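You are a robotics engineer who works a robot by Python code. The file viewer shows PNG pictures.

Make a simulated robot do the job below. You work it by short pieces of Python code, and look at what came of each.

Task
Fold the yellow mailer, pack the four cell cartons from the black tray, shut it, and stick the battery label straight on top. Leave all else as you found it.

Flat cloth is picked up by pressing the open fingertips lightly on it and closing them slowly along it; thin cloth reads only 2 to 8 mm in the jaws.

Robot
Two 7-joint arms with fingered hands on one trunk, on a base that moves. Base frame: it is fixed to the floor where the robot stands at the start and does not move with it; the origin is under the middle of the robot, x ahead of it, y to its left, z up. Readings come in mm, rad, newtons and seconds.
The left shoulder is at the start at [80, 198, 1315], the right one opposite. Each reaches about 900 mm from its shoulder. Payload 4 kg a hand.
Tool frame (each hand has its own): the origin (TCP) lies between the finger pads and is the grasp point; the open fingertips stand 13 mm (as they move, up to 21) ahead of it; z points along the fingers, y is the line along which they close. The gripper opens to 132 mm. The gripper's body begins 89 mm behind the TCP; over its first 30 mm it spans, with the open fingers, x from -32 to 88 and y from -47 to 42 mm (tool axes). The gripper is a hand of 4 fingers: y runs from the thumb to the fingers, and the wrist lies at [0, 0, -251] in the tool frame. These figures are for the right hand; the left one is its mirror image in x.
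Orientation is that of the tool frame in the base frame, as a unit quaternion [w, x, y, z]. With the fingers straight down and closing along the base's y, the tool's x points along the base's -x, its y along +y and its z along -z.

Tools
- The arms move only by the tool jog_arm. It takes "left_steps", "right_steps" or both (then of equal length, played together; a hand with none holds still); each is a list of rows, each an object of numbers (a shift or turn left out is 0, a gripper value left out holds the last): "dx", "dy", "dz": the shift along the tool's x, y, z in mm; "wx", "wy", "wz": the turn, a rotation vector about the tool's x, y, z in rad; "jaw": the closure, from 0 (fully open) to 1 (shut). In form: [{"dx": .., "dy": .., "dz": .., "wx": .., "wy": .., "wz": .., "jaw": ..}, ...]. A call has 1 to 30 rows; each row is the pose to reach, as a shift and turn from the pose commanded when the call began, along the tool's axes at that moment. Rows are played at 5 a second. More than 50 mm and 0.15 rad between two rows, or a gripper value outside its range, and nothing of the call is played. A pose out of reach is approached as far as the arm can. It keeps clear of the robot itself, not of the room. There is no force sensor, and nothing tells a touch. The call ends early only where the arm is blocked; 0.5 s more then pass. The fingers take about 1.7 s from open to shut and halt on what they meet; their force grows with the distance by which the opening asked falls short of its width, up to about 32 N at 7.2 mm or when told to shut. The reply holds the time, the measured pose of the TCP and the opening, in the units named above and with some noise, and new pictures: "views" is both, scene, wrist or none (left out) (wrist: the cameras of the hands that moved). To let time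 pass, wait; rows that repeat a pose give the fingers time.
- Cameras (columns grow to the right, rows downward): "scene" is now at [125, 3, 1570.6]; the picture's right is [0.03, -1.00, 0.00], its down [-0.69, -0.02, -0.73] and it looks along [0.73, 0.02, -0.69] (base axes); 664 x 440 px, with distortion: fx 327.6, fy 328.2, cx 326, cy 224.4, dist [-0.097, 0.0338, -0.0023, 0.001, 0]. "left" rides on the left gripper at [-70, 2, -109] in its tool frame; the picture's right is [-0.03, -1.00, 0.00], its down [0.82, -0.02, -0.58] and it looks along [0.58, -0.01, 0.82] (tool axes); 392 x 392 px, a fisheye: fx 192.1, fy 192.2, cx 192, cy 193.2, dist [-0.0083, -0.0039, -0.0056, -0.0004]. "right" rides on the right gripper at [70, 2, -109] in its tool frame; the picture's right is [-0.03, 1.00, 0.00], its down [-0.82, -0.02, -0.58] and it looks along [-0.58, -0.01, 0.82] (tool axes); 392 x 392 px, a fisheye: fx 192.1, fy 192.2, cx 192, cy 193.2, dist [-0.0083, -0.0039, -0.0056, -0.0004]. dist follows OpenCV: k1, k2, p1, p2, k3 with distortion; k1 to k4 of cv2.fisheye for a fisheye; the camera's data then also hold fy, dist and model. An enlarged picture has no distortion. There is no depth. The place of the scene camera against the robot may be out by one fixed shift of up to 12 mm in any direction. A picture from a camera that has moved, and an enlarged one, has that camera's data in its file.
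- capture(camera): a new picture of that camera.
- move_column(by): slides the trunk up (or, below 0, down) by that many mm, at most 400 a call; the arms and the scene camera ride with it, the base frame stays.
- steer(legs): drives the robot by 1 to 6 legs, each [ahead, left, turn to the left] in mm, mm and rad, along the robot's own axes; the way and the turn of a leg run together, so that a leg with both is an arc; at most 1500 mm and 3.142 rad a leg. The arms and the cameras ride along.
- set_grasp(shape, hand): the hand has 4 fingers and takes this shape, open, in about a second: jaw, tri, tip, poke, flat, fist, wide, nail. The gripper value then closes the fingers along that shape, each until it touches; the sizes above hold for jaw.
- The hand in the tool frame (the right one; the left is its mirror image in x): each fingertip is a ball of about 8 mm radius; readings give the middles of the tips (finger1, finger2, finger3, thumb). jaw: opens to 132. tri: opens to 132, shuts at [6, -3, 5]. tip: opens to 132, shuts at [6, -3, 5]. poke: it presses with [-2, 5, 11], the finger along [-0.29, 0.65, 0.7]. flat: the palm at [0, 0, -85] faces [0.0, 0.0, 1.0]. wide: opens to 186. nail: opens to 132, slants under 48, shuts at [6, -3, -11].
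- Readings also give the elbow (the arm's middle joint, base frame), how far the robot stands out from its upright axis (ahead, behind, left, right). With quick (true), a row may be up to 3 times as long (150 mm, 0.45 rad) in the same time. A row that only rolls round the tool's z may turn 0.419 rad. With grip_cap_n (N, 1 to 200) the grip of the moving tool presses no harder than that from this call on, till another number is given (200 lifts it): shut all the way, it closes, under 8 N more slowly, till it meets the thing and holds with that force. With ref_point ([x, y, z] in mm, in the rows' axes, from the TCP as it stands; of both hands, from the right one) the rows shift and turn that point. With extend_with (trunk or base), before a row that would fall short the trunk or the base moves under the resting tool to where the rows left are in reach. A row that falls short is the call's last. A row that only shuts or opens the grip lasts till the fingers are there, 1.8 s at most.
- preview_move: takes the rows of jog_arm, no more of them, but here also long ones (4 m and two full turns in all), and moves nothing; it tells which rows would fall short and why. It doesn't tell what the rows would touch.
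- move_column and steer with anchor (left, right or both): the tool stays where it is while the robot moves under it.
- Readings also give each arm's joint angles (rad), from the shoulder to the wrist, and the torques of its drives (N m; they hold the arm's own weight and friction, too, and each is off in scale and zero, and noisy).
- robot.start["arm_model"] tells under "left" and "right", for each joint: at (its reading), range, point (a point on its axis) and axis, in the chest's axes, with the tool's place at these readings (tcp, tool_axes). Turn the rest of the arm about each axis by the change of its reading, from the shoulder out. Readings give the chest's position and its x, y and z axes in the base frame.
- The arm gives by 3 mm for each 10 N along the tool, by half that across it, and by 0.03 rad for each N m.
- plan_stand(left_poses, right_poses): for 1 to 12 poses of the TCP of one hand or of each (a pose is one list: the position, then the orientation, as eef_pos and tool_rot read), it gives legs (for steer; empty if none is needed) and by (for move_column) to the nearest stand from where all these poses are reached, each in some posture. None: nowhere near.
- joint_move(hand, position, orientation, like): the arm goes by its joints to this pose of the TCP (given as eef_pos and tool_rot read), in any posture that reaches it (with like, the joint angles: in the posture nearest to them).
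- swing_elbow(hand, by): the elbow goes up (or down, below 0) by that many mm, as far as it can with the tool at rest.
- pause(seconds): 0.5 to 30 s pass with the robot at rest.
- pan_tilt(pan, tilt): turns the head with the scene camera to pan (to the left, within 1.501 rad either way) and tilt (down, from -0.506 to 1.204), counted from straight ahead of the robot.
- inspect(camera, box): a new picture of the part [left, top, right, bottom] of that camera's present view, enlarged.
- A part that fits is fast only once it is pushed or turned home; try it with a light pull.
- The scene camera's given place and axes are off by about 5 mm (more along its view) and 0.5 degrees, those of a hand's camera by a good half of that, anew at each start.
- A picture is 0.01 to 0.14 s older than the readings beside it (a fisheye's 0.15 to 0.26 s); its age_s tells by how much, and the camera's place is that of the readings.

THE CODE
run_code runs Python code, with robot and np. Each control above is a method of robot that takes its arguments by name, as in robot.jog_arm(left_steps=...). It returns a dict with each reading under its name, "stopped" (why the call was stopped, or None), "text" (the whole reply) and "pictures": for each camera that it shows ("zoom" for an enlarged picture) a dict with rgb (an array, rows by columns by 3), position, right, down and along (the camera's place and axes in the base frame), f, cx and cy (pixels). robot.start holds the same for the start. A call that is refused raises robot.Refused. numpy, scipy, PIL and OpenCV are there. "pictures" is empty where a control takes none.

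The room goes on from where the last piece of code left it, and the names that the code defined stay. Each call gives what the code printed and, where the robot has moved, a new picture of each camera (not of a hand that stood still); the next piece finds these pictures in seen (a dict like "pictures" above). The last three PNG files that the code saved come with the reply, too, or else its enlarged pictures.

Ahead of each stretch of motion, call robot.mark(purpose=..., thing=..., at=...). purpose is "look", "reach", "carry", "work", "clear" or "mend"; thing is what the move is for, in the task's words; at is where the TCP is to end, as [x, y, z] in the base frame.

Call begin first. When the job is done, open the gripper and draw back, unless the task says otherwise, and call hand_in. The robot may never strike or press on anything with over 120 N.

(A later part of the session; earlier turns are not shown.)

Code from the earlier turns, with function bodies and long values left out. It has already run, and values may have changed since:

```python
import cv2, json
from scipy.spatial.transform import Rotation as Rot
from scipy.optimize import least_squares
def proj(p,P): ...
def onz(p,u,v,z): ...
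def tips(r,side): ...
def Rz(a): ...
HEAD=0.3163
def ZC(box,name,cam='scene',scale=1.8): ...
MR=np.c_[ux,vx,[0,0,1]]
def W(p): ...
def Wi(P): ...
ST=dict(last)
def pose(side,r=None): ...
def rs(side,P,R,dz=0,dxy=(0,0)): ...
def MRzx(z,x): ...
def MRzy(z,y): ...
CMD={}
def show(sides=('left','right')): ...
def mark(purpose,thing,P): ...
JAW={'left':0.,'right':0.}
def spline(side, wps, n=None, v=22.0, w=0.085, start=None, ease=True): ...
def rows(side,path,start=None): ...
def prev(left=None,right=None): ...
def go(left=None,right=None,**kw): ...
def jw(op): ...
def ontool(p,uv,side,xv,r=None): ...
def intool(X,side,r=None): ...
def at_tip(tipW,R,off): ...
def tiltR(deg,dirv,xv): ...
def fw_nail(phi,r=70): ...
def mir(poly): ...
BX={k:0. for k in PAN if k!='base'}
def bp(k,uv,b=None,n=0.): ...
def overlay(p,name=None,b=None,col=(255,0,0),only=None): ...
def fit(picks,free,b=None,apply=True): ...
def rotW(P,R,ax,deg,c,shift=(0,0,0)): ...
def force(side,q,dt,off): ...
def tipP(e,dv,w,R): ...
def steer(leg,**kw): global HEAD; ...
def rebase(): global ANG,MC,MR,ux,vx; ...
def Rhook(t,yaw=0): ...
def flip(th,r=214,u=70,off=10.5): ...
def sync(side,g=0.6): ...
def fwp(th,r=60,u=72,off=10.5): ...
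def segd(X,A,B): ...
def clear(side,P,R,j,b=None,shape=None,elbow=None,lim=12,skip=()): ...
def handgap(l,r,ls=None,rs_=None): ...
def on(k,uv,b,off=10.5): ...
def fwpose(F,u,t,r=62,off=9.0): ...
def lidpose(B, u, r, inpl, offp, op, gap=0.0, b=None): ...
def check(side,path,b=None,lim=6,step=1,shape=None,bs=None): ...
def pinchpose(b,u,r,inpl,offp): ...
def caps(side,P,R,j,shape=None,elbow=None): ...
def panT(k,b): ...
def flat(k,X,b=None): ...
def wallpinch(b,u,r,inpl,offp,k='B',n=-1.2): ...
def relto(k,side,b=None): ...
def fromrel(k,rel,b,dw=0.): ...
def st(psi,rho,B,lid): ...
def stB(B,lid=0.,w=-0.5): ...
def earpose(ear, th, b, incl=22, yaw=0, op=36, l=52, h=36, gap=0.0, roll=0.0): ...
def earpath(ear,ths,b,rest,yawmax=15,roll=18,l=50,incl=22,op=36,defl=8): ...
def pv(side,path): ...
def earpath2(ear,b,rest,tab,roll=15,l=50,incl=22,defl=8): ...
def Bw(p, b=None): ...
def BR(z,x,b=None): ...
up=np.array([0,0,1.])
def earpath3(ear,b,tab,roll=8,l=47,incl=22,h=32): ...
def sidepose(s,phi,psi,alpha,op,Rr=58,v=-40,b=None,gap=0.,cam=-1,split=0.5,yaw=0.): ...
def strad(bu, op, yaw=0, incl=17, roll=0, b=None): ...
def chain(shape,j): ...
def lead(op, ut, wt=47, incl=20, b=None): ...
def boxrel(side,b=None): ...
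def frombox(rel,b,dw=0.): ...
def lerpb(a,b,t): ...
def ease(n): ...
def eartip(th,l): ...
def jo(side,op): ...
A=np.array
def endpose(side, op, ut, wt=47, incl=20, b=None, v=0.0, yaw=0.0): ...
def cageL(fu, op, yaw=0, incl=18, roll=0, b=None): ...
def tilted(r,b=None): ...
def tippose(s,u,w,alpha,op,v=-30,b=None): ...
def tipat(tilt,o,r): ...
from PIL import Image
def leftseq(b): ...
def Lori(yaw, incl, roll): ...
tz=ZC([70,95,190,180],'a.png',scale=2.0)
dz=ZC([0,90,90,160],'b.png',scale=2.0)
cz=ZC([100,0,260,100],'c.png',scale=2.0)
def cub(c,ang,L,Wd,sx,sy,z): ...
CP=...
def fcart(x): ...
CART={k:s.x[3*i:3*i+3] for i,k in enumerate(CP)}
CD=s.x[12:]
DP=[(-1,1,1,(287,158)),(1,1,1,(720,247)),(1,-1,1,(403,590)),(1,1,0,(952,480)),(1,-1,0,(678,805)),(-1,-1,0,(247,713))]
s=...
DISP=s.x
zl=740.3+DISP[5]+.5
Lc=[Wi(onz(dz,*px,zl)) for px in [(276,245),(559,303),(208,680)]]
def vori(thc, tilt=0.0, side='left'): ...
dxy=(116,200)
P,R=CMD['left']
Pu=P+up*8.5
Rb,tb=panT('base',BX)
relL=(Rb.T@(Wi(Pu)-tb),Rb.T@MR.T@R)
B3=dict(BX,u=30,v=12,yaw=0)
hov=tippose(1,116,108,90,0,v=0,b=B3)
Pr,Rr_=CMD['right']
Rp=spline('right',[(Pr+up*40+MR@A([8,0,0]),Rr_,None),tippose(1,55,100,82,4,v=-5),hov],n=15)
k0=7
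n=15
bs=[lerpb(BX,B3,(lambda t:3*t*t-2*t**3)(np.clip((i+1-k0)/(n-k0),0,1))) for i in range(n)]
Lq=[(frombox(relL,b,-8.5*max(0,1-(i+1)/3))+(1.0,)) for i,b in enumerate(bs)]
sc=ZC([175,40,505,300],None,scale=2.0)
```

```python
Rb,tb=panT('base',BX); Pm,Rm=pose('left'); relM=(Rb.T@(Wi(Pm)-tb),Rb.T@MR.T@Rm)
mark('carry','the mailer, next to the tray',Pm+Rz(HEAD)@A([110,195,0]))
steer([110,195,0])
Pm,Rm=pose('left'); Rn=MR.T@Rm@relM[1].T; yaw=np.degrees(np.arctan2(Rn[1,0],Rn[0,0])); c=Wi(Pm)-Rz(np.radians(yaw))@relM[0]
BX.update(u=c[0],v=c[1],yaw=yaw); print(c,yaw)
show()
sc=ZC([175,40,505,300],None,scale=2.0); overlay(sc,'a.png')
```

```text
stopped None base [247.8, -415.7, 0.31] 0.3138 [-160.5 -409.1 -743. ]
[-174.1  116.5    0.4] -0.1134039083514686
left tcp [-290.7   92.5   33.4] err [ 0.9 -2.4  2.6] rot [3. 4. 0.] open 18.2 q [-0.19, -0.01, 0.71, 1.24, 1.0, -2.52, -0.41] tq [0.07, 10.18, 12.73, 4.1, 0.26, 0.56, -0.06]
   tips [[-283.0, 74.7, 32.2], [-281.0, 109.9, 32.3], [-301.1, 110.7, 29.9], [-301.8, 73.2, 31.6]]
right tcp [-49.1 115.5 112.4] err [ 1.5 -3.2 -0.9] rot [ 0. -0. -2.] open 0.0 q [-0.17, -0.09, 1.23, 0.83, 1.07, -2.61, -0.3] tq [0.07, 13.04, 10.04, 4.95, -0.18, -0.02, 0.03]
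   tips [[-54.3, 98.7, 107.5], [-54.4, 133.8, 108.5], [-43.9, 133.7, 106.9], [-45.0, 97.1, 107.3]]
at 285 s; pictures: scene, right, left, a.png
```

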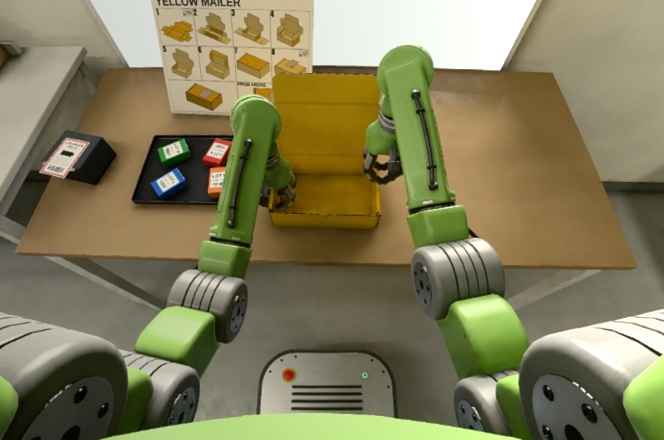

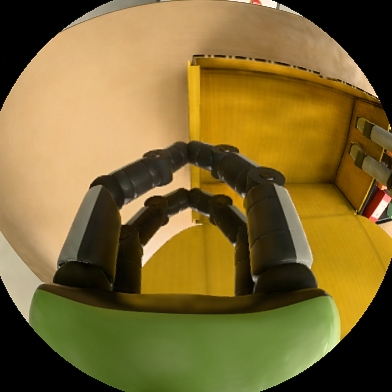

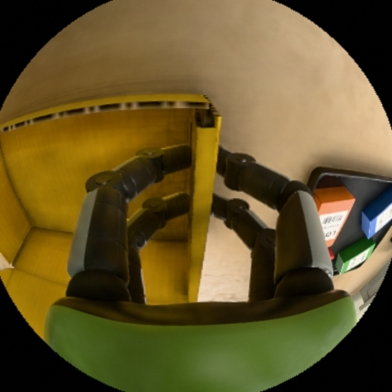

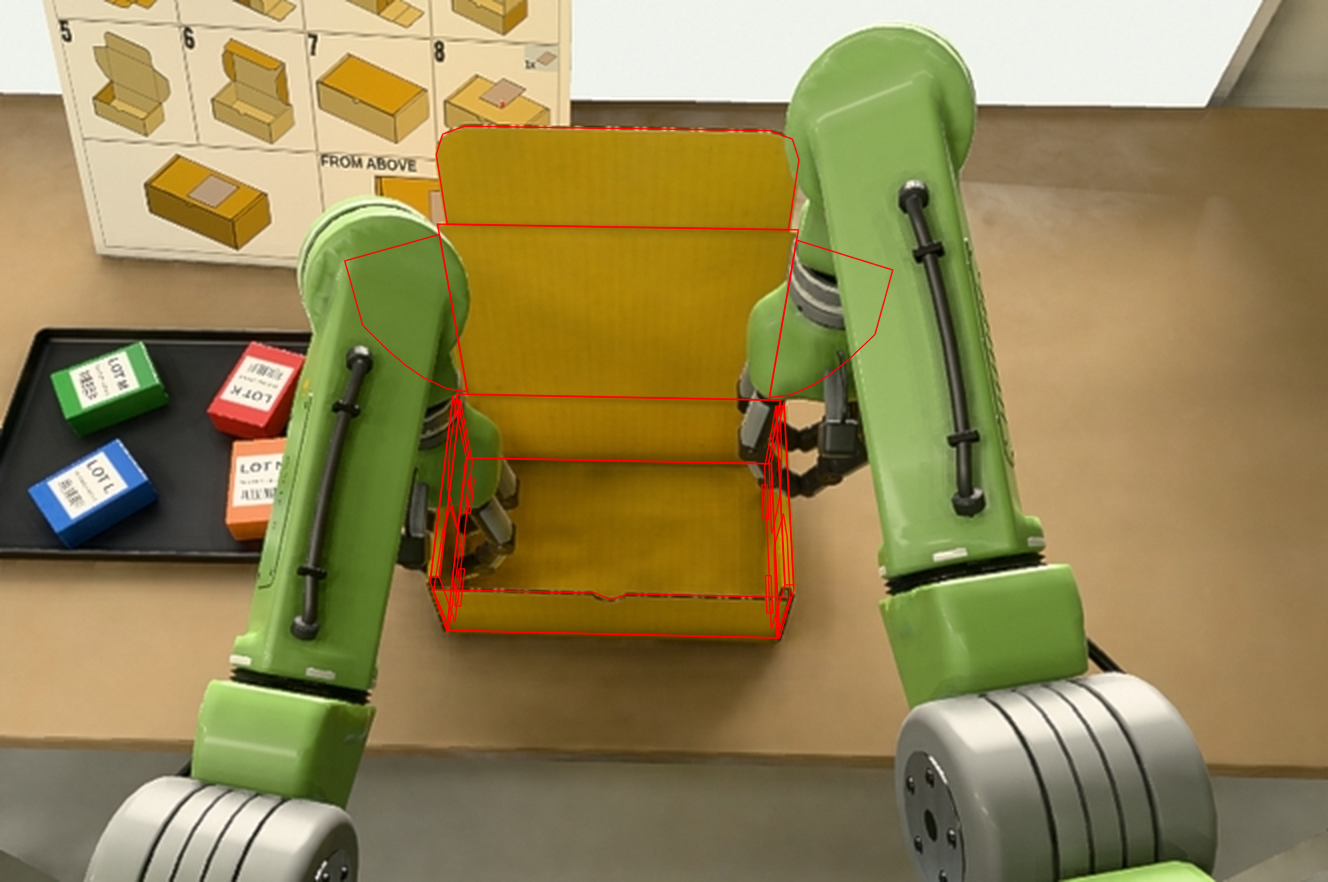

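```python
for s in CMD: CMD[s]=(CMD[s][0]+MR@A([1.0,-3.0,0]),CMD[s][1])
P,R=CMD['left']; P=P+up*1.5
mark('work','tops of the side walls of the mailer',tippose(-1,116,77,90,44,v=0)[0])
Lq=[(P,R,jw(44))]*2+spline('left',[(P+up*45,R,None),tippose(-1,100,97,90,44,v=-10),tippose(-1,116,91,90,44,v=0)],start=(P,R,jw(44)),n=9)
check('left',Lq,lim=5)
Rp=[(*CMD['right'],1.)]*6+spline('right',[tippose(1,113,91,90,0,v=0)],n=5)
go(left=Lq,right=Rp); show()
print([np.round(flat('base',t),1).tolist() for t in tips(ST,'left')]);print([np.round(flat('base',t),1).tolist() for t in tips(ST,'right')])
rz=ZC([290,90,392,220],'a.png',cam='right')
lz=ZC([0,90,102,220],'b.png',cam='left')
```

```text
left tcp [-322.2  118.2   97. ] err [-2.1  1.5  0.7] rot [0. 0. 3.] open 44.6 q [-0.11, 0.02, 0.95, 1.06, 1.18, -2.73, -0.3] tq [-0.32, 12.9, 17.62, 5.9, -0.05, 0.09, 0.01]
   tips [[-292.2, 100.0, 91.7], [-292.4, 137.8, 92.4], [-351.7, 136.0, 91.9], [-351.0, 99.8, 92.8]]
right tcp [-55.1 117.3  93.4] err [-1.9  1.  -2.9] rot [-2. -2. -1.] open 0.0 q [-0.18, -0.08, 1.16, 0.87, 1.02, -2.54, -0.34] tq [0.53, 12.17, 10.09, 5.18, -0.04, -0.17, 0.15]
   tips [[-60.2, 100.5, 88.5], [-60.3, 135.6, 89.4], [-49.8, 135.5, 87.9], [-50.9, 98.9, 88.3]]
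[[-118.0, -16.7, 91.7], [-118.4, 21.1, 92.4], [-177.6, 19.1, 91.9], [-176.8, -17.0, 92.8]]
[[114.0, -15.8, 88.5], [113.8, 19.3, 89.4], [124.3, 19.2, 87.9], [123.2, -17.4, 88.3]]
at 288 s; pictures: scene, right, left, a.png, b.png
```

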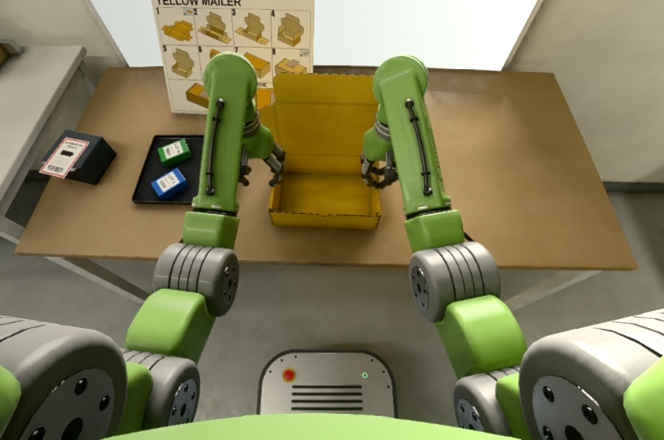

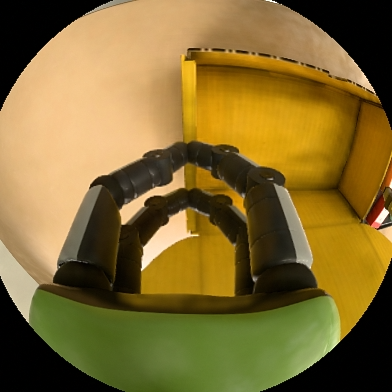

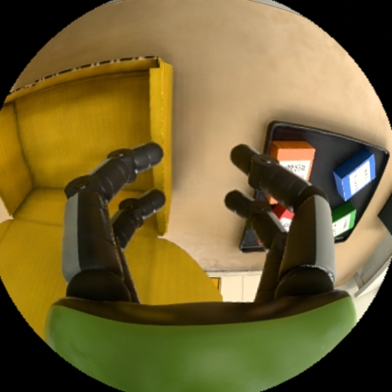

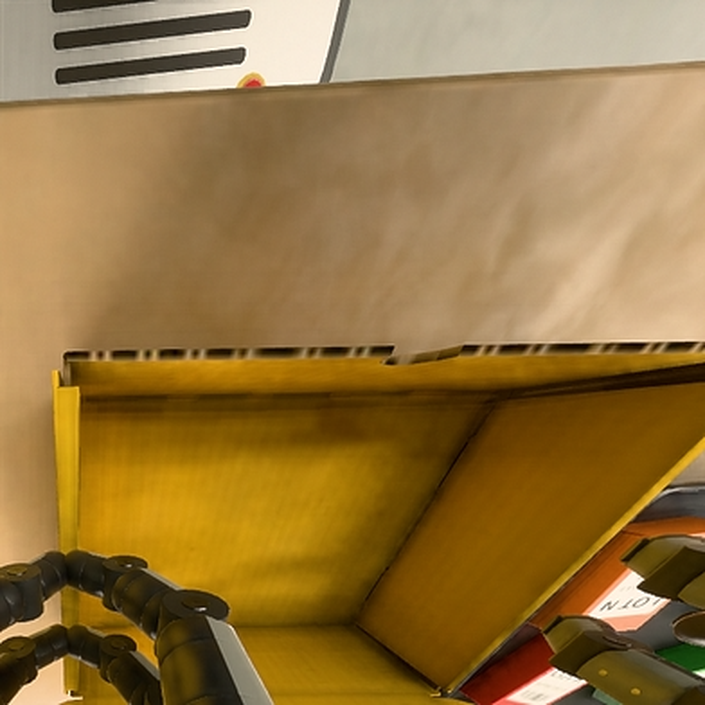

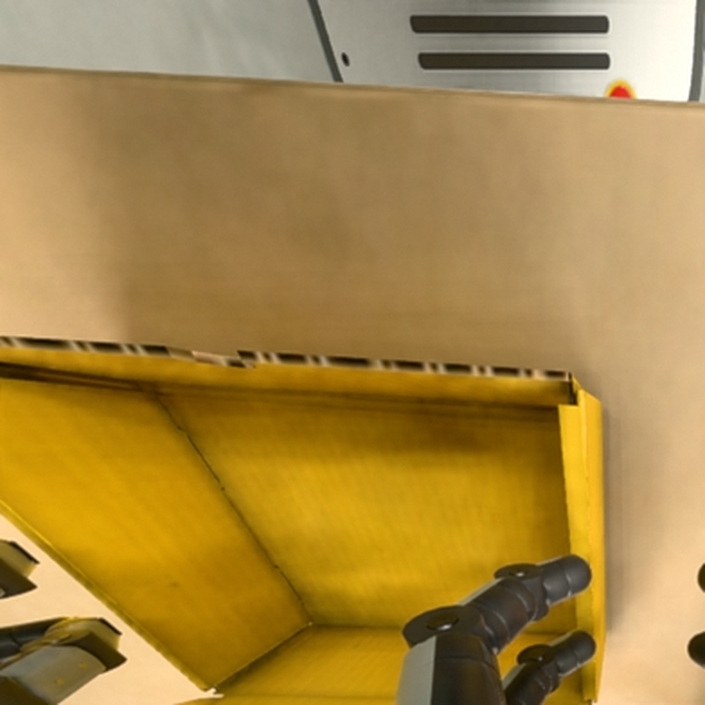

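```python
def tabviews():
    a=ZC([335,95,375,195],None,cam='right')['rgb']; b_=ZC([8,95,48,195],None,cam='left')['rgb']
    return np.hstack([a,b_])
before=tabviews()
Pl,Rl=CMD['left']; Pr,Rr_=CMD['right']
dl=MR@A([1.5,0,0]); dr=MR@A([2.,0,0])
go(left=[(Pl+dl-up*z,Rl,JAW['left']) for z in (5,10,14,16)],right=[(Pr+dr-up*z,Rr_,1.) for z in (3,8,12,14)])
show(); print([np.round(flat('base',t),1).tolist() for t in tips(ST,'left')]);print([np.round(flat('base',t),1).tolist() for t in tips(ST,'right')])
after=tabviews()
Image.fromarray(before).save('a.png'); Image.fromarray(after).save('b.png')
```

```text
left tcp [-319.5  117.6   87.6] err [-0.9  0.8  7.3] rot [  6. -11.   3.] open 44.0 q [-0.11, 0.02, 0.91, 1.07, 1.11, -2.64, -0.38] tq [0.6, 8.24, 9.72, 2.32, -0.41, -0.03, -0.02]
   tips [[-291.4, 98.9, 84.0], [-290.2, 136.1, 82.7], [-349.0, 135.3, 82.3], [-348.2, 99.1, 83.0]]
right tcp [-52.3 118.5  88.3] err [-1.2  2.2  6. ] rot [ 4.  1. -3.] open 0.0 q [-0.17, -0.07, 1.11, 0.88, 0.99, -2.5, -0.38] tq [1.69, 7.87, 4.86, 1.52, -0.43, -0.11, 0.05]
   tips [[-57.6, 100.5, 83.8], [-57.5, 136.8, 84.5], [-47.0, 136.7, 82.9], [-48.2, 100.1, 83.1]]
[[-117.3, -17.8, 84.0], [-116.1, 19.4, 82.7], [-174.9, 18.5, 82.3], [-174.1, -17.7, 83.0]]
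[[116.5, -15.8, 83.8], [116.5, 20.5, 84.5], [127.0, 20.4, 82.9], [125.9, -16.2, 83.1]]
at 289 s; pictures: scene, right, left, a.png, b.png
```

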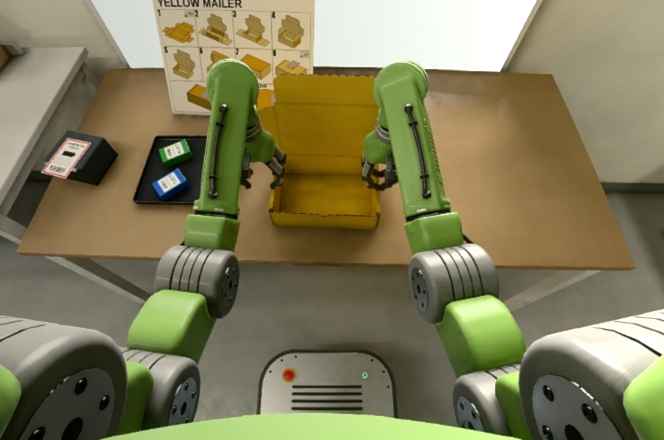

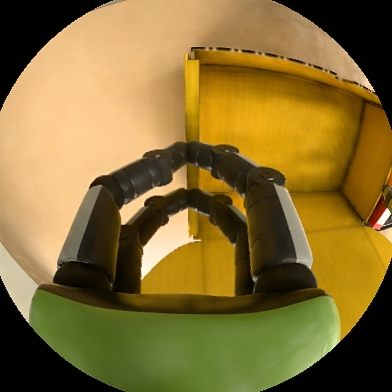

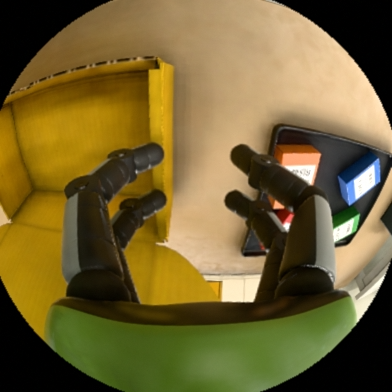

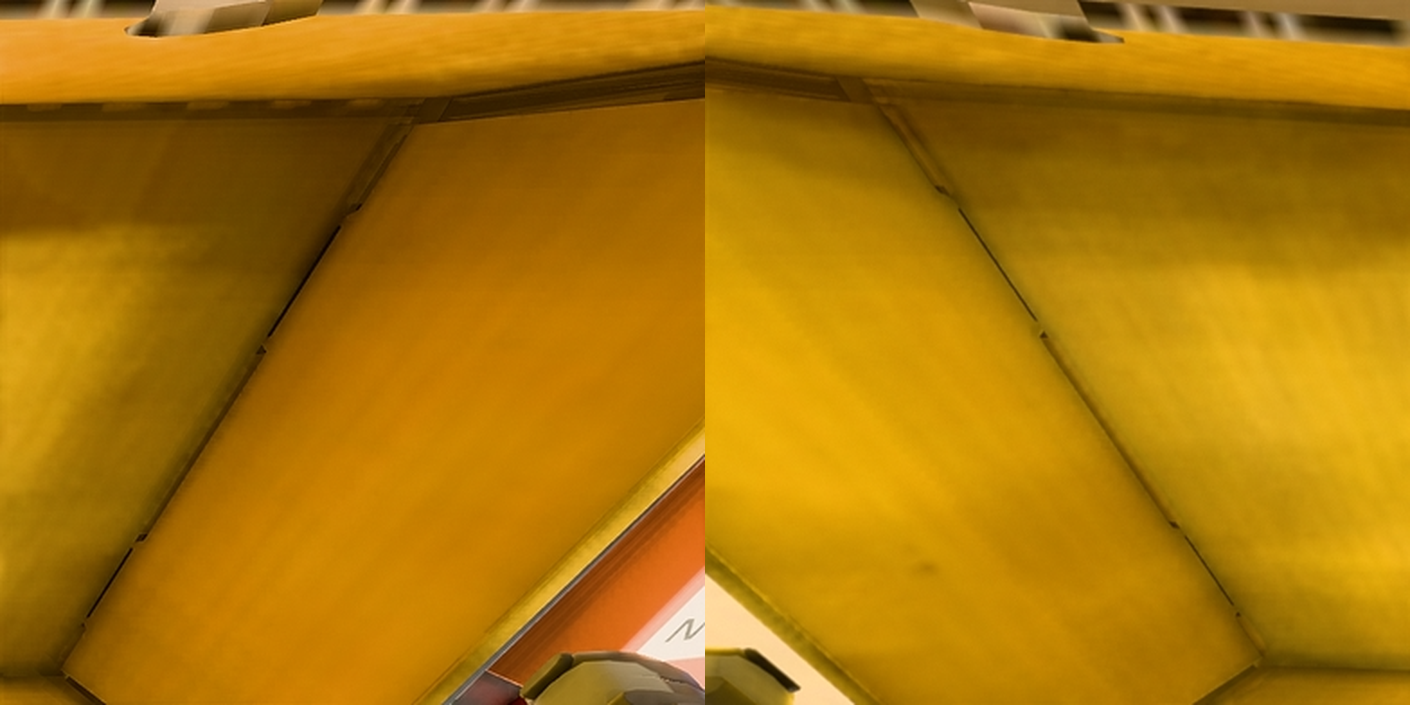

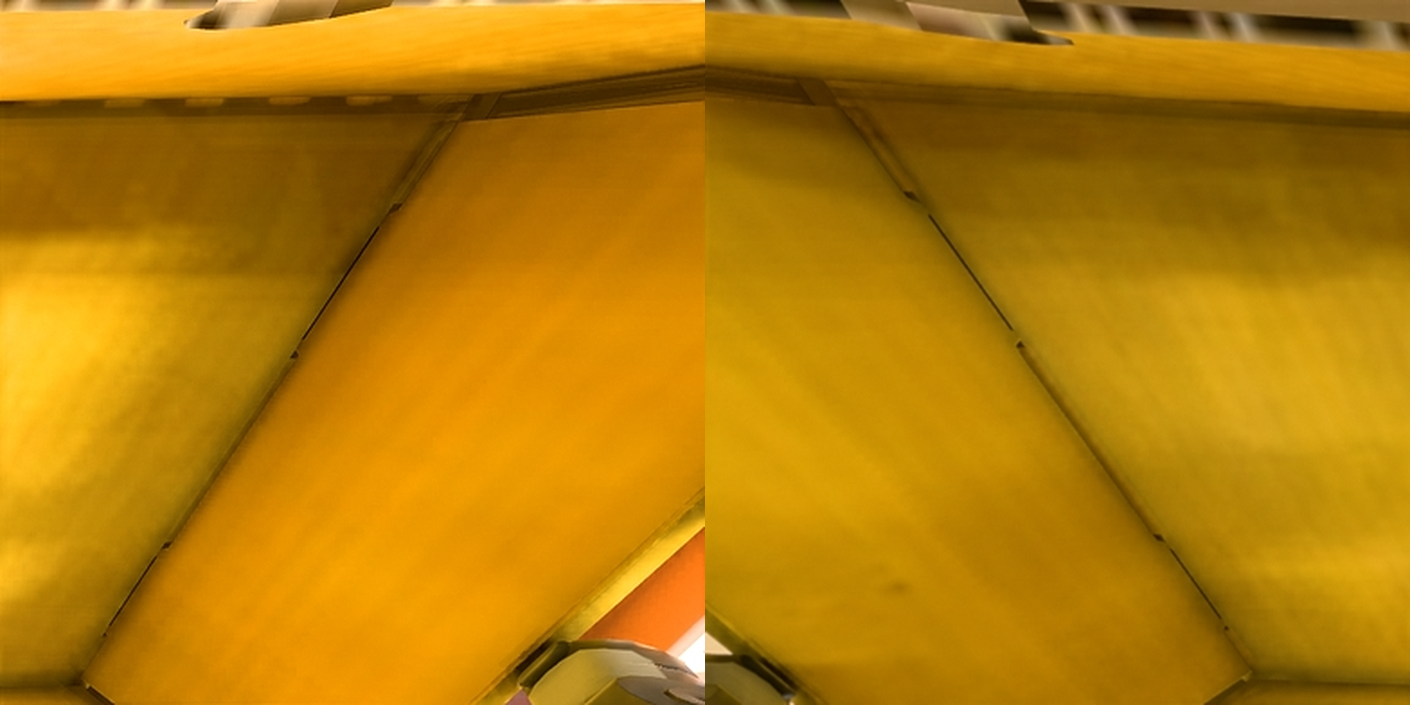

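```python
lz=ZC([240,110,392,260],'a.png',cam='left')
tz2=ZC([120,120,240,215],'b.png',scale=2.0)
def drawcarts(p,name,C=None):
    im=np.ascontiguousarray(p['rgb']).copy()
    for k,c in (C or CART).items():
        for z in (0,CD[2]):
            q=proj(p,A([cub(c[:2],c[2],CD[0],CD[1],sx,sy,z) for sx,sy in[(1,1),(1,-1),(-1,-1),(-1,1)]]))
            cv2.polylines(im,[np.round(q*8).astype(np.int32)],True,(255,255,0) if z else (0,255,255),1,cv2.LINE_AA,3)
    Image.fromarray(im).save(name)
drawcarts(lz,'a.png'); drawcarts(tz2,'b.png')
```

```text
at 289 s; pictures: a.png, b.png
```

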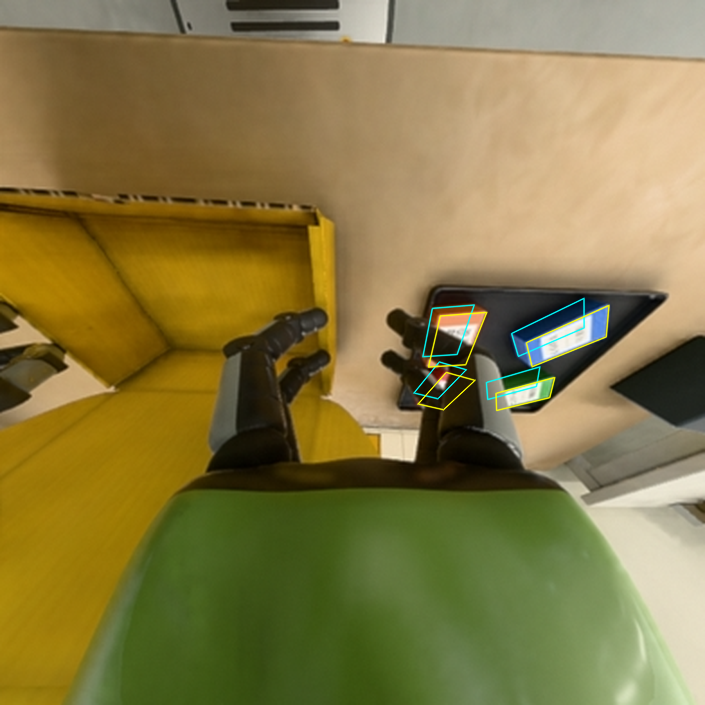

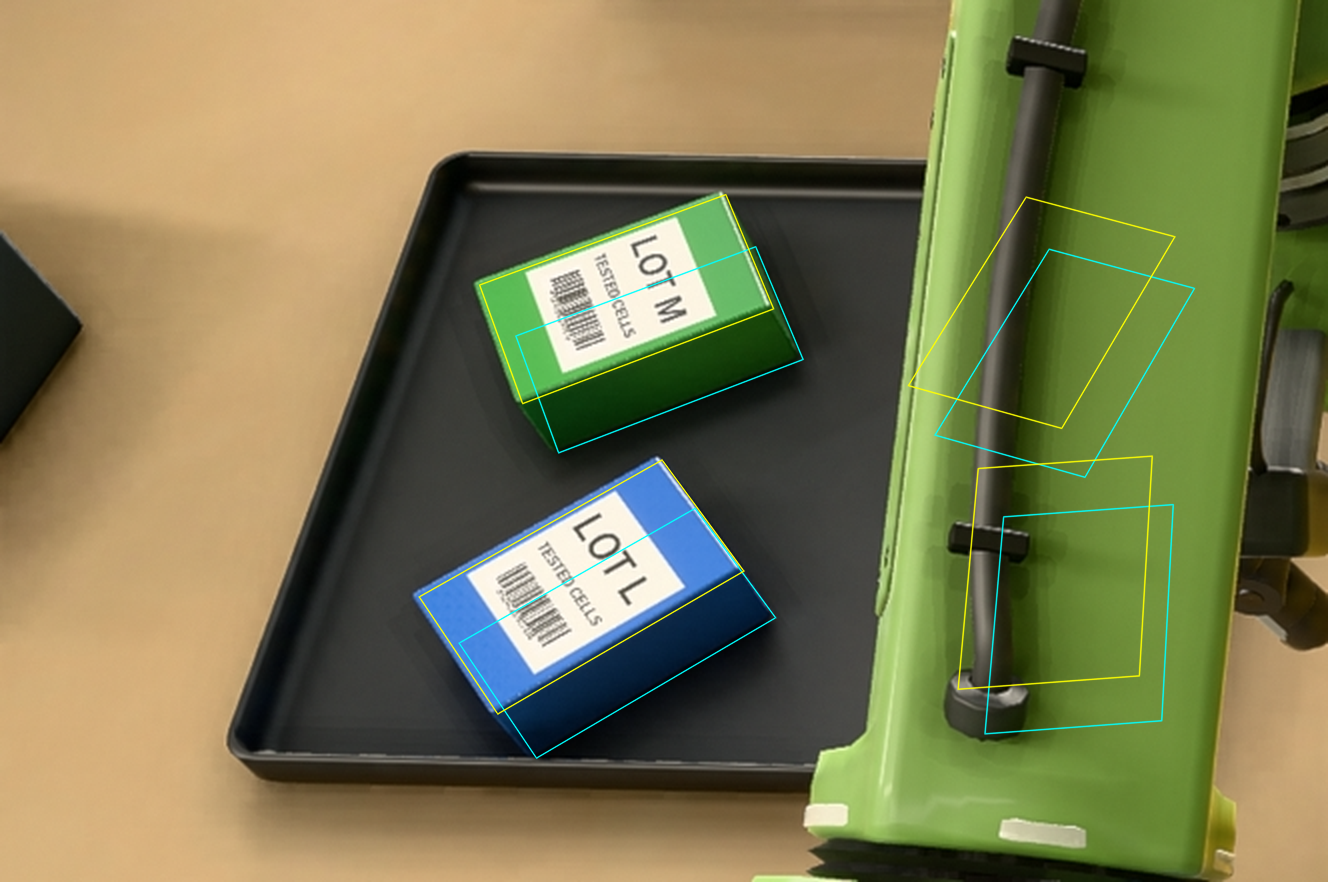

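```python
def lidpt(u,s,d,b=None):
    # point fixed to the lid: s along it from its hinge, d toward its inner side
    R,t=panT('lid',b or BX); return W(R@A([u,149.3+s,d])+t)
def lidR(z,x,b=None):
    R,t=panT('lid',b or BX); return MRzx(R@A(z,float),R@A(x,float))
def wingpose(sg,sig,op,b=None,d=45,s=100,inc=35,back=0.):
    # pinch of a wing (sg +1 right), folded by sig; returns pose and box
    b=dict(b or BX); k='wR' if sg>0 else 'wL'; b[k]=sig; R,t=panT(k,b); a=np.radians(inc)
    z=R@A([-sg*np.cos(a),-np.sin(a),0]); x=R@A([0,sg,0.])
    Rt=MRzx(z,x); P=W(R@A([sg*(110+d),149.3+s,0])+t)-Rt[:,2]*(5.3+back)
    return (P,Rt,jo('right' if sg>0 else 'left',op)),b
for sg,side in((1,'right'),(-1,'left')):
    for sig,lid in[(0,0),(45,0),(95,0),(95,22),(95,45)]:
        p,b=wingpose(sg,sig,0,dict(BX,lid=lid)); print(side,sig,lid,Wi(p[0]).round(),np.round(MR.T@p[1][:,2],2),rs(side,p[0],p[1]).split('|')[1],{k:v for k,v in clear(side,*p,b=b,lim=10).items() if k[0]!='w'})
WR=wingpose(1,0,40,back=75)[0]
Pr,Rr_=CMD['right']
Rp=spline('right',[(Pr+up*35+MR@A([10,-5,0]),Rr_,1.),WR],v=20,w=0.12)
print(len(Rp),pv('right',Rp)); check('right',Rp,lim=10)
def cpose(k,thc,op,w=17.3,off=(0,0),tx=0.):
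    c=CART[k]; R=vori(thc)@Rot.from_rotvec([np.radians(tx),0,0]).as_matrix()
    return (W(A([c[0],c[1],w-5.3])+Rz(np.radians(c[2]))@A([*off,0]))-R[:,2]*5.3,R,jw(op))
GR=cpose('R',CART['R'][2]+180,62)
Pl,Rl=CMD['left']
Lq=spline('left',[(Pl+up*28+MR@A([-15,0,0]),Rl,None),(W((-425,165,95)),vori(260),jw(58)),(GR[0]+up*45,GR[1],GR[2])],n=len(Rp))
print(pv('left',Lq)); check('left',Lq,lim=10)
```

```text
right 0 0 [-15. 203. 176.] [-0.8 -0.  -0.6]  n4 q1 0.3 q5 1.8..2.1 q6 -2.6..-2.4 q7 0.8..1.2 {}
right 45 0 [-29. 168. 178.] [-0.6  0.6 -0.6]  n7 q1 0.3 q5 1.3..1.4 q6 -2.0..-1.6 q7 1.1..1.5 {}
right 95 0 [-68. 154. 178.] [ 0.1  0.8 -0.6]  n7 q1 -0.4 q5 -0.1..0.2 q6 -1.8..-1.3 q7 2.5..2.5 {}
right 95 22 [-68. 117. 155.] [ 0.1  1.  -0.3]  n5 q1 -0.5 q5 -0.9..-0.6 q6 -1.0..-0.8 q7 2.7..3.0 {}
right 95 45 [-68.  92. 117.] [0.1 1.  0.1]  n6 q1 -0.6 q5 -1.9..-1.7 q6 -1.1..-0.9 q7 -2.5..-2.0 {'F:prox-': 9, 'oR:prox+': 10}
left 0 0 [-333.  204.  176.] [ 0.8 -0.  -0.6]  n4 q1 0.3 q5 1.8..2.0 q6 -2.6..-2.3 q7 0.7..1.1 {}
left 45 0 [-319.  169.  178.] [ 0.6  0.5 -0.6]  n7 q1 0.2 q5 1.3..1.5 q6 -2.0..-1.6 q7 1.0..1.5 {}
left 95 0 [-280.  154.  178.] [-0.1  0.8 -0.6]  n7 q1 -0.3 q5 -0.0..0.2 q6 -1.7..-1.2 q7 2.4..2.4 {}
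left 95 22 [-280.  118.  155.] [-0.1  1.  -0.3]  n5 q1 -0.5 q5 -0.8..-0.5 q6 -0.9..-0.7 q7 2.5..2.8 {}
left 95 45 [-280.   92.  117.] [-0.1  1.   0.1]  n6 q1 -0.5 q5 -2.1..-1.8 q6 -1.0..-0.7 q7 -2.4..-1.9 {'F:prox-': 9, 'oL:prox+': 10}
20 every row is in reach
   right 0 {'oR:tip+': 6, 'sR:tip+': 5, 'iR:tip+': 6}
every row is in reach
   left 0 {'eFL:tip+': 9, 'eBL:tip+': 10, 'oL:tip+': 1, 'sL:tip+': 0, 'iL:tip+': 1}
   left 1 {'sL:tip+': 9}
at 289 s; pictures: scene
```

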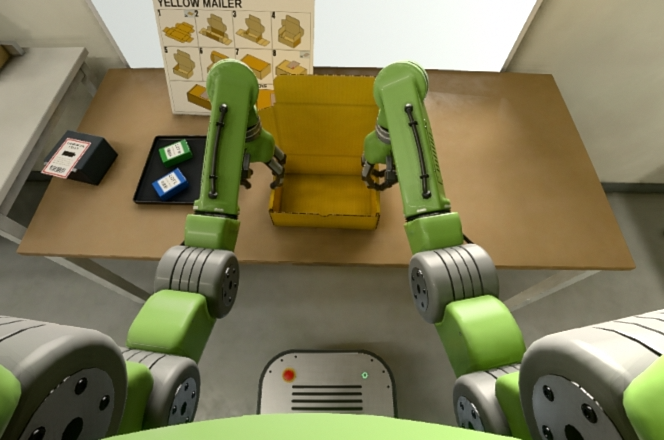

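```python
for dz in (0,-100,100):
  for inc in (35,50):
    print('dz',dz,'inc',inc)
    for sig,lid in[(0,0),(45,0),(93,0),(93,20),(93,32),(93,42)]:
        p,b=wingpose(1,sig,0,dict(BX,lid=lid),inc=inc); print('  ',sig,lid,rs('right',p[0],p[1],dz=dz))
```

```text
dz 0 inc 35
   0 0 none | n4 q1 0.3 q5 1.8..2.1 q6 -2.6..-2.4 q7 0.8..1.2
   45 0 none | n7 q1 0.3 q5 1.3..1.4 q6 -2.0..-1.6 q7 1.1..1.5
   93 0 n7 q1 -0.4 q5 2.3..2.4 q6 1.3..1.8 q7 -1.8..-1.4 | n7 q1 -0.4 q5 -0.0..0.2 q6 -1.8..-1.3 q7 2.4..2.4
   93 20 n6 q1 -0.5 q5 2.0..2.2 q6 0.7..1.0 q7 -1.2..-0.7 | n6 q1 -0.5 q5 -0.8..-0.4 q6 -1.0..-0.7 q7 2.5..2.8
   93 32 n5 q1 -0.5 q5 1.3..1.7 q6 0.7..0.7 q7 -0.5..-0.0 | n2 q1 -0.5 q5 -1.4..-1.3 q6 -0.7..-0.7 q7 -2.9..-2.8
   93 42 n6 q1 -0.6 q5 0.7..1.1 q6 0.8..0.9 q7 0.1..0.5 | n6 q1 -0.6 q5 -1.9..-1.6 q6 -0.9..-0.8 q7 -2.7..-2.1
dz 0 inc 50
   0 0 n2 q1 0.2 q5 2.7..2.8 q6 2.6..2.8 q7 2.1..2.2 | n5 q1 0.2 q5 1.5..2.0 q6 -2.8..-2.3 q7 0.8..1.4
   45 0 none | n8 q1 0.2 q5 1.1..1.5 q6 -2.4..-1.9 q7 1.4..1.9
   93 0 n8 q1 -0.3 q5 2.1..2.4 q6 1.7..2.3 q7 -2.2..-1.8 | n8 q1 -0.3 q5 0.3..0.6 q6 -2.3..-1.7 q7 2.4..2.7
   93 20 n7 q1 -0.4 q5 2.3..2.3 q6 1.0..1.5 q7 -1.6..-1.2 | n7 q1 -0.4 q5 -0.2..0.0 q6 -1.5..-1.0 q7 2.4..2.5
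   93 32 n5 q1 -0.5 q5 2.0..2.2 q6 0.8..1.0 q7 -1.1..-0.8 | n5 q1 -0.5 q5 -0.7..-0.4 q6 -1.0..-0.8 q7 2.6..2.8
   93 42 n4 q1 -0.5 q5 1.6..1.8 q6 0.7..0.8 q7 -0.6..-0.3 | n1 q1 -0.5 q5 -0.9..-0.9 q6 -0.8..-0.8 q7 2.9..2.9
dz -100 inc 35
   0 0 none | n4 q1 0.3 q5 2.0..2.3 q6 -2.8..-2.5 q7 1.0..1.5
   45 0 none | n6 q1 0.3 q5 1.4..1.6 q6 -2.3..-1.9 q7 1.4..1.9
   93 0 n7 q1 -0.4 q5 2.0..2.3 q6 1.7..2.2 q7 -2.2..-1.7 | n7 q1 -0.4 q5 0.2..0.5 q6 -2.2..-1.7 q7 2.4..2.6
   93 20 n6 q1 -0.5 q5 2.2..2.2 q6 1.0..1.4 q7 -1.5..-1.2 | n6 q1 -0.5 q5 -0.4..-0.2 q6 -1.4..-1.0 q7 2.4..2.5
   93 32 n5 q1 -0.5 q5 1.8..2.0 q6 0.8..1.0 q7 -1.0..-0.6 | n5 q1 -0.5 q5 -1.0..-0.6 q6 -1.0..-0.8 q7 2.6..2.9
   93 42 n4 q1 -0.6 q5 1.3..1.6 q6 0.7..0.8 q7 -0.5..-0.1 | n1 q1 -0.6 q5 -1.4..-1.4 q6 -0.7..-0.7 q7 -2.9..-2.9
dz -100 inc 50
   0 0 n2 q1 0.2 q5 2.7..2.8 q6 2.6..2.8 q7 2.1..2.2 | n2 q1 0.2 q5 1.8..2.0 q6 -2.8..-2.6 q7 1.2..1.4
   45 0 none | n5 q1 0.2 q5 1.3..1.8 q6 -2.7..-2.2 q7 1.7..2.2
   93 0 n6 q1 -0.3 q5 1.7..2.2 q6 2.1..2.8 q7 -2.6..-2.0 | n6 q1 -0.3 q5 0.5..1.0 q6 -2.8..-2.1 q7 2.6..3.0
   93 20 n8 q1 -0.4 q5 2.1..2.3 q6 1.4..2.0 q7 -2.0..-1.5 | n8 q1 -0.4 q5 -0.0..0.3 q6 -2.0..-1.4 q7 2.4..2.5
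   93 32 n6 q1 -0.5 q5 2.2..2.2 q6 1.1..1.4 q7 -1.5..-1.2 | n6 q1 -0.5 q5 -0.4..-0.1 q6 -1.4..-1.1 q7 2.4..2.5
   93 42 n4 q1 -0.5 q5 2.0..2.1 q6 0.9..1.0 q7 -1.1..-0.8 | n4 q1 -0.5 q5 -0.7..-0.5 q6 -1.0..-0.9 q7 2.6..2.8
dz 100 inc 35
   0 0 none | n4 q1 0.3 q5 1.6..1.8 q6 -2.3..-2.1 q7 0.4..0.7
   45 0 none | n6 q1 0.3 q5 1.2..1.3 q6 -1.6..-1.3 q7 0.7..1.1
   93 0 n7 q1 -0.4 q5 2.4..2.4 q6 0.9..1.3 q7 -1.5..-1.1 | n7 q1 -0.4 q5 -0.3..-0.0 q6 -1.3..-0.9 q7 2.4..2.5
   93 20 n7 q1 -0.5 q5 1.4..2.0 q6 0.6..0.7 q7 -0.7..0.1 | n4 q1 -0.5 q5 -1.4..-0.8 q6 -0.7..-0.6 q7 -2.9..2.9
   93 32 n8 q1 -0.5 q5 0.8..1.3 q6 0.7..0.9 q7 -0.0..0.6 | n8 q1 -0.5 q5 -1.9..-1.4 q6 -0.9..-0.7 q7 -2.8..-2.1
   93 42 n7 q1 -0.6 q5 0.4..0.8 q6 0.9..1.2 q7 0.5..0.8 | n7 q1 -0.6 q5 -2.0..-1.9 q6 -1.2..-0.9 q7 -2.2..-1.7
dz 100 inc 50
   0 0 none | n6 q1 0.2 q5 1.4..1.6 q6 -2.4..-2.0 q7 0.5..0.9
   45 0 none | n7 q1 0.2 q5 1.0..1.2 q6 -2.0..-1.5 q7 1.0..1.4
   93 0 n7 q1 -0.3 q5 2.4..2.5 q6 1.3..1.8 q7 -1.8..-1.5 | n7 q1 -0.3 q5 0.1..0.3 q6 -1.8..-1.3 q7 2.4..2.5
   93 20 n7 q1 -0.4 q5 2.2..2.3 q6 0.7..1.1 q7 -1.3..-0.8 | n7 q1 -0.4 q5 -0.6..-0.2 q6 -1.1..-0.7 q7 2.5..2.7
   93 32 n7 q1 -0.5 q5 1.5..2.0 q6 0.6..0.8 q7 -0.8..-0.0 | n5 q1 -0.5 q5 -1.3..-0.7 q6 -0.8..-0.6 q7 -3.0..3.0
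   93 42 n7 q1 -0.5 q5 0.9..1.5 q6 0.7..0.8 q7 -0.1..0.5 | n7 q1 -0.5 q5 -1.8..-1.3 q6 -0.8..-0.7 q7 -2.9..-2.2
at 289 s; pictures: none, as the robot has not moved
```

```python
def wingpose(sg,sig,op,b=None,d=45,s=100,inc=40,back=0.):
    # pinch of a wing (sg +1 right), folded by sig; camera on the outer, lower side; returns pose and box
    b=dict(b or BX); k='wR' if sg>0 else 'wL'; b[k]=sig; R,t=panT(k,b); a=np.radians(inc)
    z=R@A([-sg*np.cos(a),-np.sin(a),0]); x=R@A([0,-sg,0.])
    Rt=MRzx(z,x); P=W(R@A([sg*(110+d),149.3+s,0])+t)-Rt[:,2]*(5.3+back)
    return (P,Rt,jo('right' if sg>0 else 'left',op)),b
for sg,side in((1,'right'),(-1,'left')):
    for sig,lid in[(0,0),(45,0),(93,0),(93,20),(93,32),(93,45)]:
        p,b=wingpose(sg,sig,0,dict(BX,lid=lid)); print(side,sig,lid,Wi(p[0]).round(),rs(side,p[0],p[1]).split('|')[1],{k:v for k,v in clear(side,*p,b=b,lim=16).items() if k[0]!='w'})
WR=wingpose(1,0,40,back=75)[0]
Rp=spline('right',[(Pr+up*35+MR@A([10,-5,0]),Rr_,1.),WR],v=20,w=0.12)
print(len(Rp),pv('right',Rp)); check('right',Rp,lim=10)
print([rs('right',p[0],p[1]).split('|')[1] for p in Rp[::4]])
```

```text
right 0 0 [-15. 203. 176.]  n5 q1 0.3 q5 1.7..2.1 q6 -2.7..-2.3 q7 -2.4..-1.9 {}
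right 45 0 [-29. 168. 178.]  n8 q1 0.2 q5 1.2..1.4 q6 -2.1..-1.7 q7 -2.0..-1.5 {}
right 93 0 [-67. 154. 179.]  n7 q1 -0.3 q5 0.1..0.3 q6 -2.0..-1.4 q7 -0.8..-0.7 {}
right 93 20 [-67. 120. 158.]  n6 q1 -0.5 q5 -0.5..-0.3 q6 -1.2..-0.8 q7 -0.7..-0.5 {}
right 93 32 [-67. 104. 140.]  n5 q1 -0.5 q5 -1.2..-0.8 q6 -0.8..-0.7 q7 -0.3..0.1 {}
right 93 45 [-67.  92. 117.]  n5 q1 -0.6 q5 -1.8..-1.6 q6 -0.9..-0.8 q7 0.4..0.9 {'F:prox+': 15, 'oR:tip-': 15, 'oR:mid-': 14, 'sR:tip-': 14, 'sR:mid-': 13}
left 0 0 [-333.  204.  176.]  n4 q1 0.3 q5 1.7..2.0 q6 -2.6..-2.4 q7 -2.4..-2.0 {}
left 45 0 [-319.  169.  178.]  n6 q1 0.2 q5 1.2..1.4 q6 -2.1..-1.7 q7 -2.0..-1.6 {}
left 93 0 [-281.  155.  179.]  n8 q1 -0.3 q5 0.1..0.4 q6 -1.9..-1.4 q7 -0.8..-0.7 {}
left 93 20 [-282.  121.  158.]  n6 q1 -0.4 q5 -0.5..-0.2 q6 -1.1..-0.8 q7 -0.8..-0.6 {}
left 93 32 [-282.  105.  140.]  n5 q1 -0.5 q5 -1.2..-0.7 q6 -0.7..-0.5 q7 -0.5..-0.0 {}
left 93 45 [-282.   92.  117.]  n5 q1 -0.5 q5 -2.0..-1.7 q6 -0.7..-0.6 q7 0.5..1.0 {'F:prox+': 14, 'oL:tip-': 15, 'oL:mid-': 14, 'sL:tip-': 14, 'sL:mid-': 13}
19 every row is in reach
   right 0 {'oR:tip+': 6, 'sR:tip+': 5, 'iR:tip+': 6}
[' n5 q1 -0.2 q5 0.8..1.2 q6 -2.7..-2.2 q7 -0.6..-0.2', ' n3 q1 -0.1 q5 1.0..1.2 q6 -2.7..-2.4 q7 -0.7..-0.5', ' n3 q1 0.1 q5 1.3..1.5 q6 -2.7..-2.4 q7 -1.2..-0.9', ' n4 q1 0.3 q5 1.5..1.9 q6 -2.7..-2.4 q7 -1.8..-1.3', ' n4 q1 0.4 q5 1.8..2.2 q6 -2.9..-2.5 q7 -2.1..-1.6']
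at 289 s; pictures: scene
```

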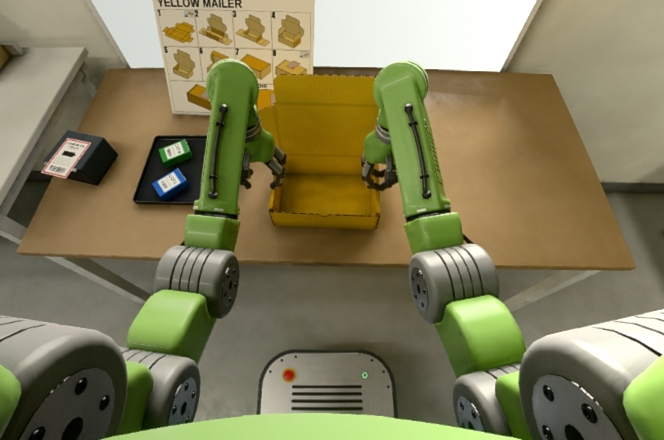

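```python
Lq=spline('left',[(Pl+up*30+MR@A([-5,0,0]),Rl,None),(W((-425,165,100)),vori(260),jw(58)),(GR[0]+up*45,GR[1],GR[2])],n=len(Rp))
mark('reach','red cell carton',GR[0])
go(left=Lq,right=Rp); show()
lz=ZC([110,60,290,280],None,cam='left'); drawcarts(lz,'a.png')
sc=ZC([175,40,505,300],None,scale=2.0); overlay(sc,'b.png')
```

```text
left tcp [-463.   243.    63.8] err [-2.7 -0.1  1.5] rot [-4. -1.  5.] open 61.7 q [0.15, 0.78, 0.21, 0.74, 0.75, -2.15, -1.29] tq [-0.29, 19.72, 18.28, 6.33, -0.11, 0.09, -0.05]
   tips [[-430.4, 214.7, 58.4], [-420.9, 249.6, 58.8], [-494.3, 270.6, 58.8], [-505.8, 235.8, 58.8]]
right tcp [ 40.2 207.8 221.8] err [-2.4  1.6 -2.2] rot [-4.  4. -2.] open 38.7 q [0.38, 0.61, 0.75, 0.44, 2.1, -2.74, -1.94] tq [0.97, 18.23, 10.82, 5.11, 0.7, 0.45, 0.11]
   tips [[46.8, 179.4, 206.1], [24.8, 180.6, 233.5], [24.5, 237.3, 230.0], [47.7, 234.5, 202.6]]
at 294 s; pictures: scene, right, left, a.png, b.png
```

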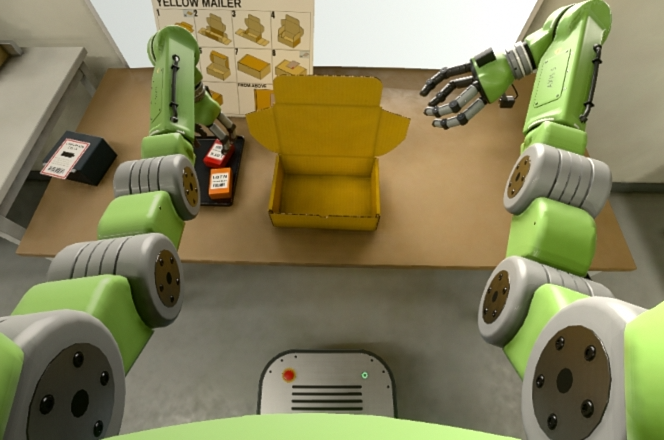

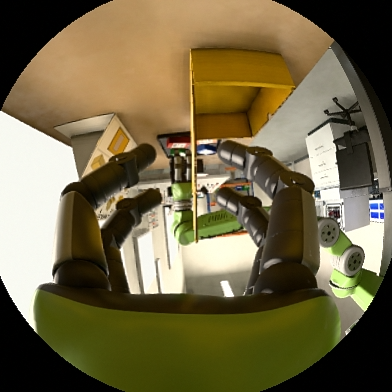

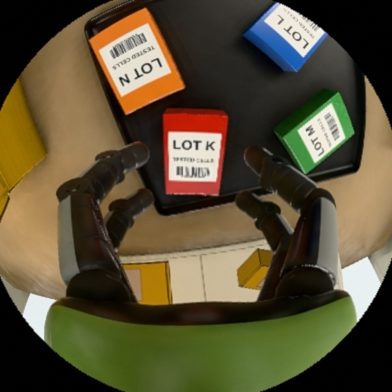

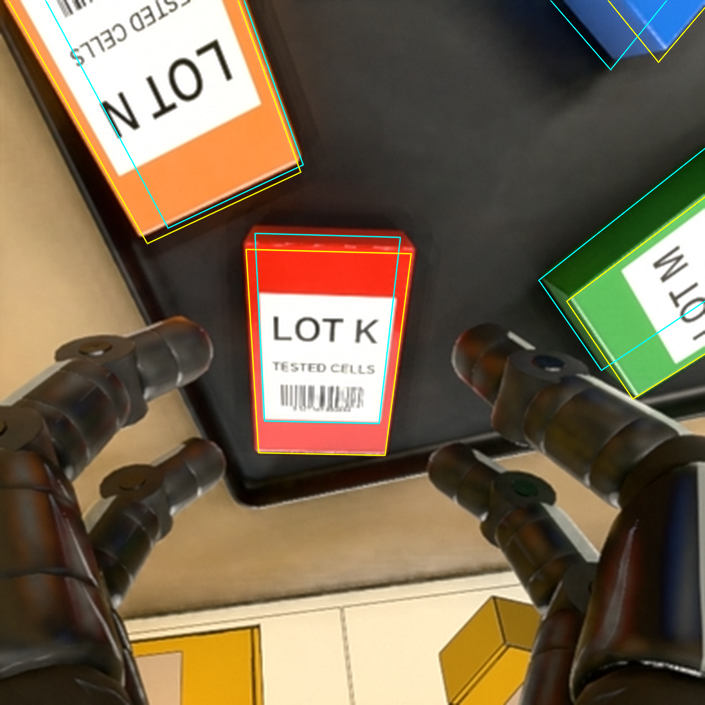

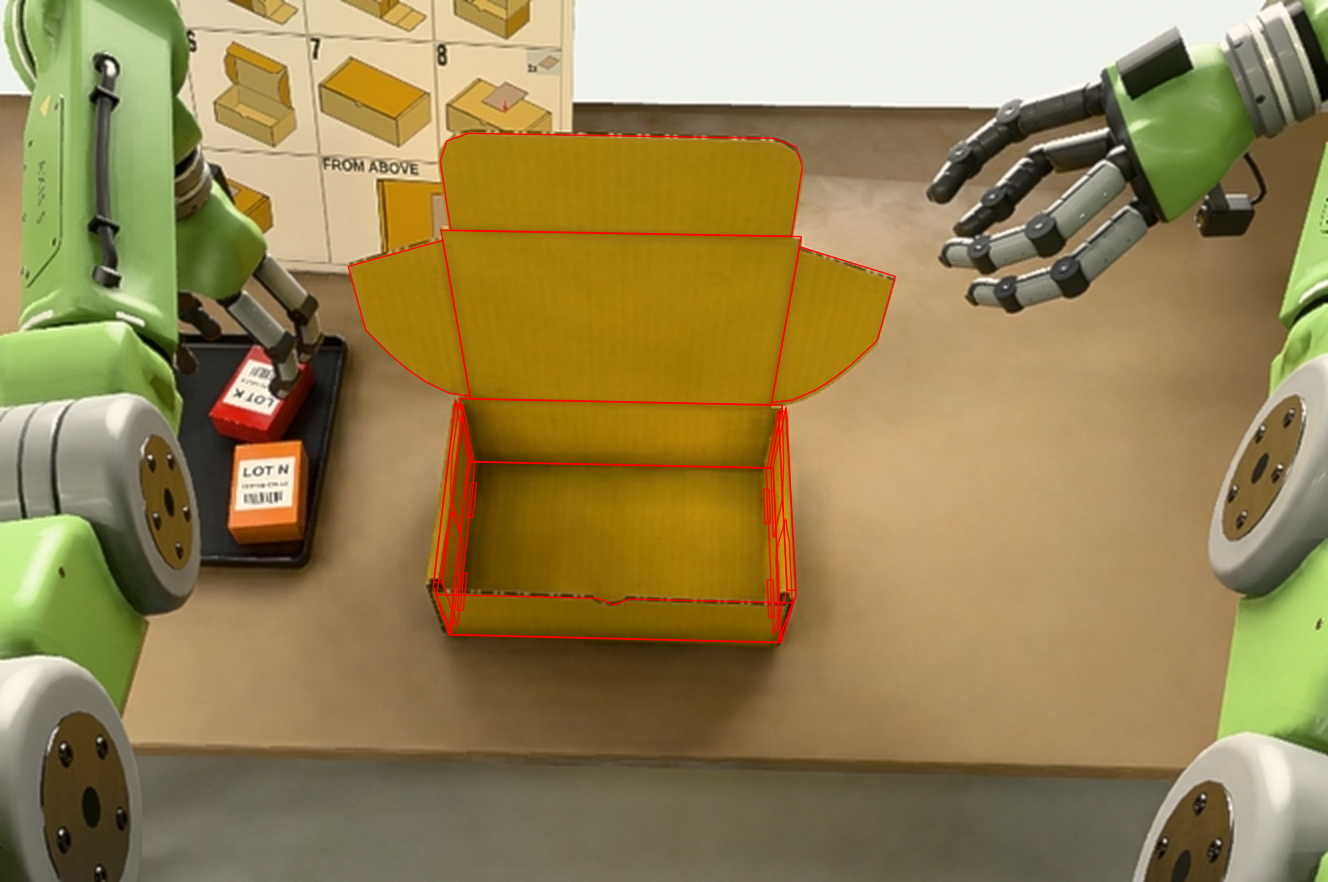

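```python
oz=ZC([70,0,200,125],None,cam='left'); drawcarts(oz,'a.png')
G=(GR[0]+MR@A([1.5,-1,-1]),GR[1],GR[2])
go(left=spline('left',[G],n=5))
go(left=[(G[0],G[1],jw(36))]*2,grip_cap_n=15)
show(); print(ST['left_fingertips'])
```

```text
left tcp [-460.4  244.3   17.6] err [-1.7  2.1  1.3] rot [-4. -1.  5.] open 45.2 q [0.15, 0.83, 0.1, 0.68, 0.64, -1.95, -1.4] tq [-0.08, 19.88, 18.43, 5.93, 0.01, -0.07, -0.02]
   tips [[-436.8, 218.7, 12.5], [-427.1, 253.0, 12.5], [-484.5, 269.7, 12.7], [-494.9, 234.8, 12.6]]
right tcp [ 40.5 208.2 221.5] err [-2.1  2.  -2.5] rot [-3.  2. -4.] open 38.7 q [0.38, 0.61, 0.75, 0.44, 2.09, -2.74, -1.94] tq [0.6, 18.23, 10.76, 5.07, 0.69, 0.53, 0.09]
   tips [[47.1, 179.8, 205.8], [25.1, 181.0, 233.2], [24.8, 237.7, 229.7], [48.1, 234.9, 202.4]]
[[-17.8, 29.9, 5.2], [17.8, 29.5, 5.1], [17.6, -30.3, 4.8], [-18.8, -30.4, 5.0]]
at 297 s; pictures: scene, left, a.png
```

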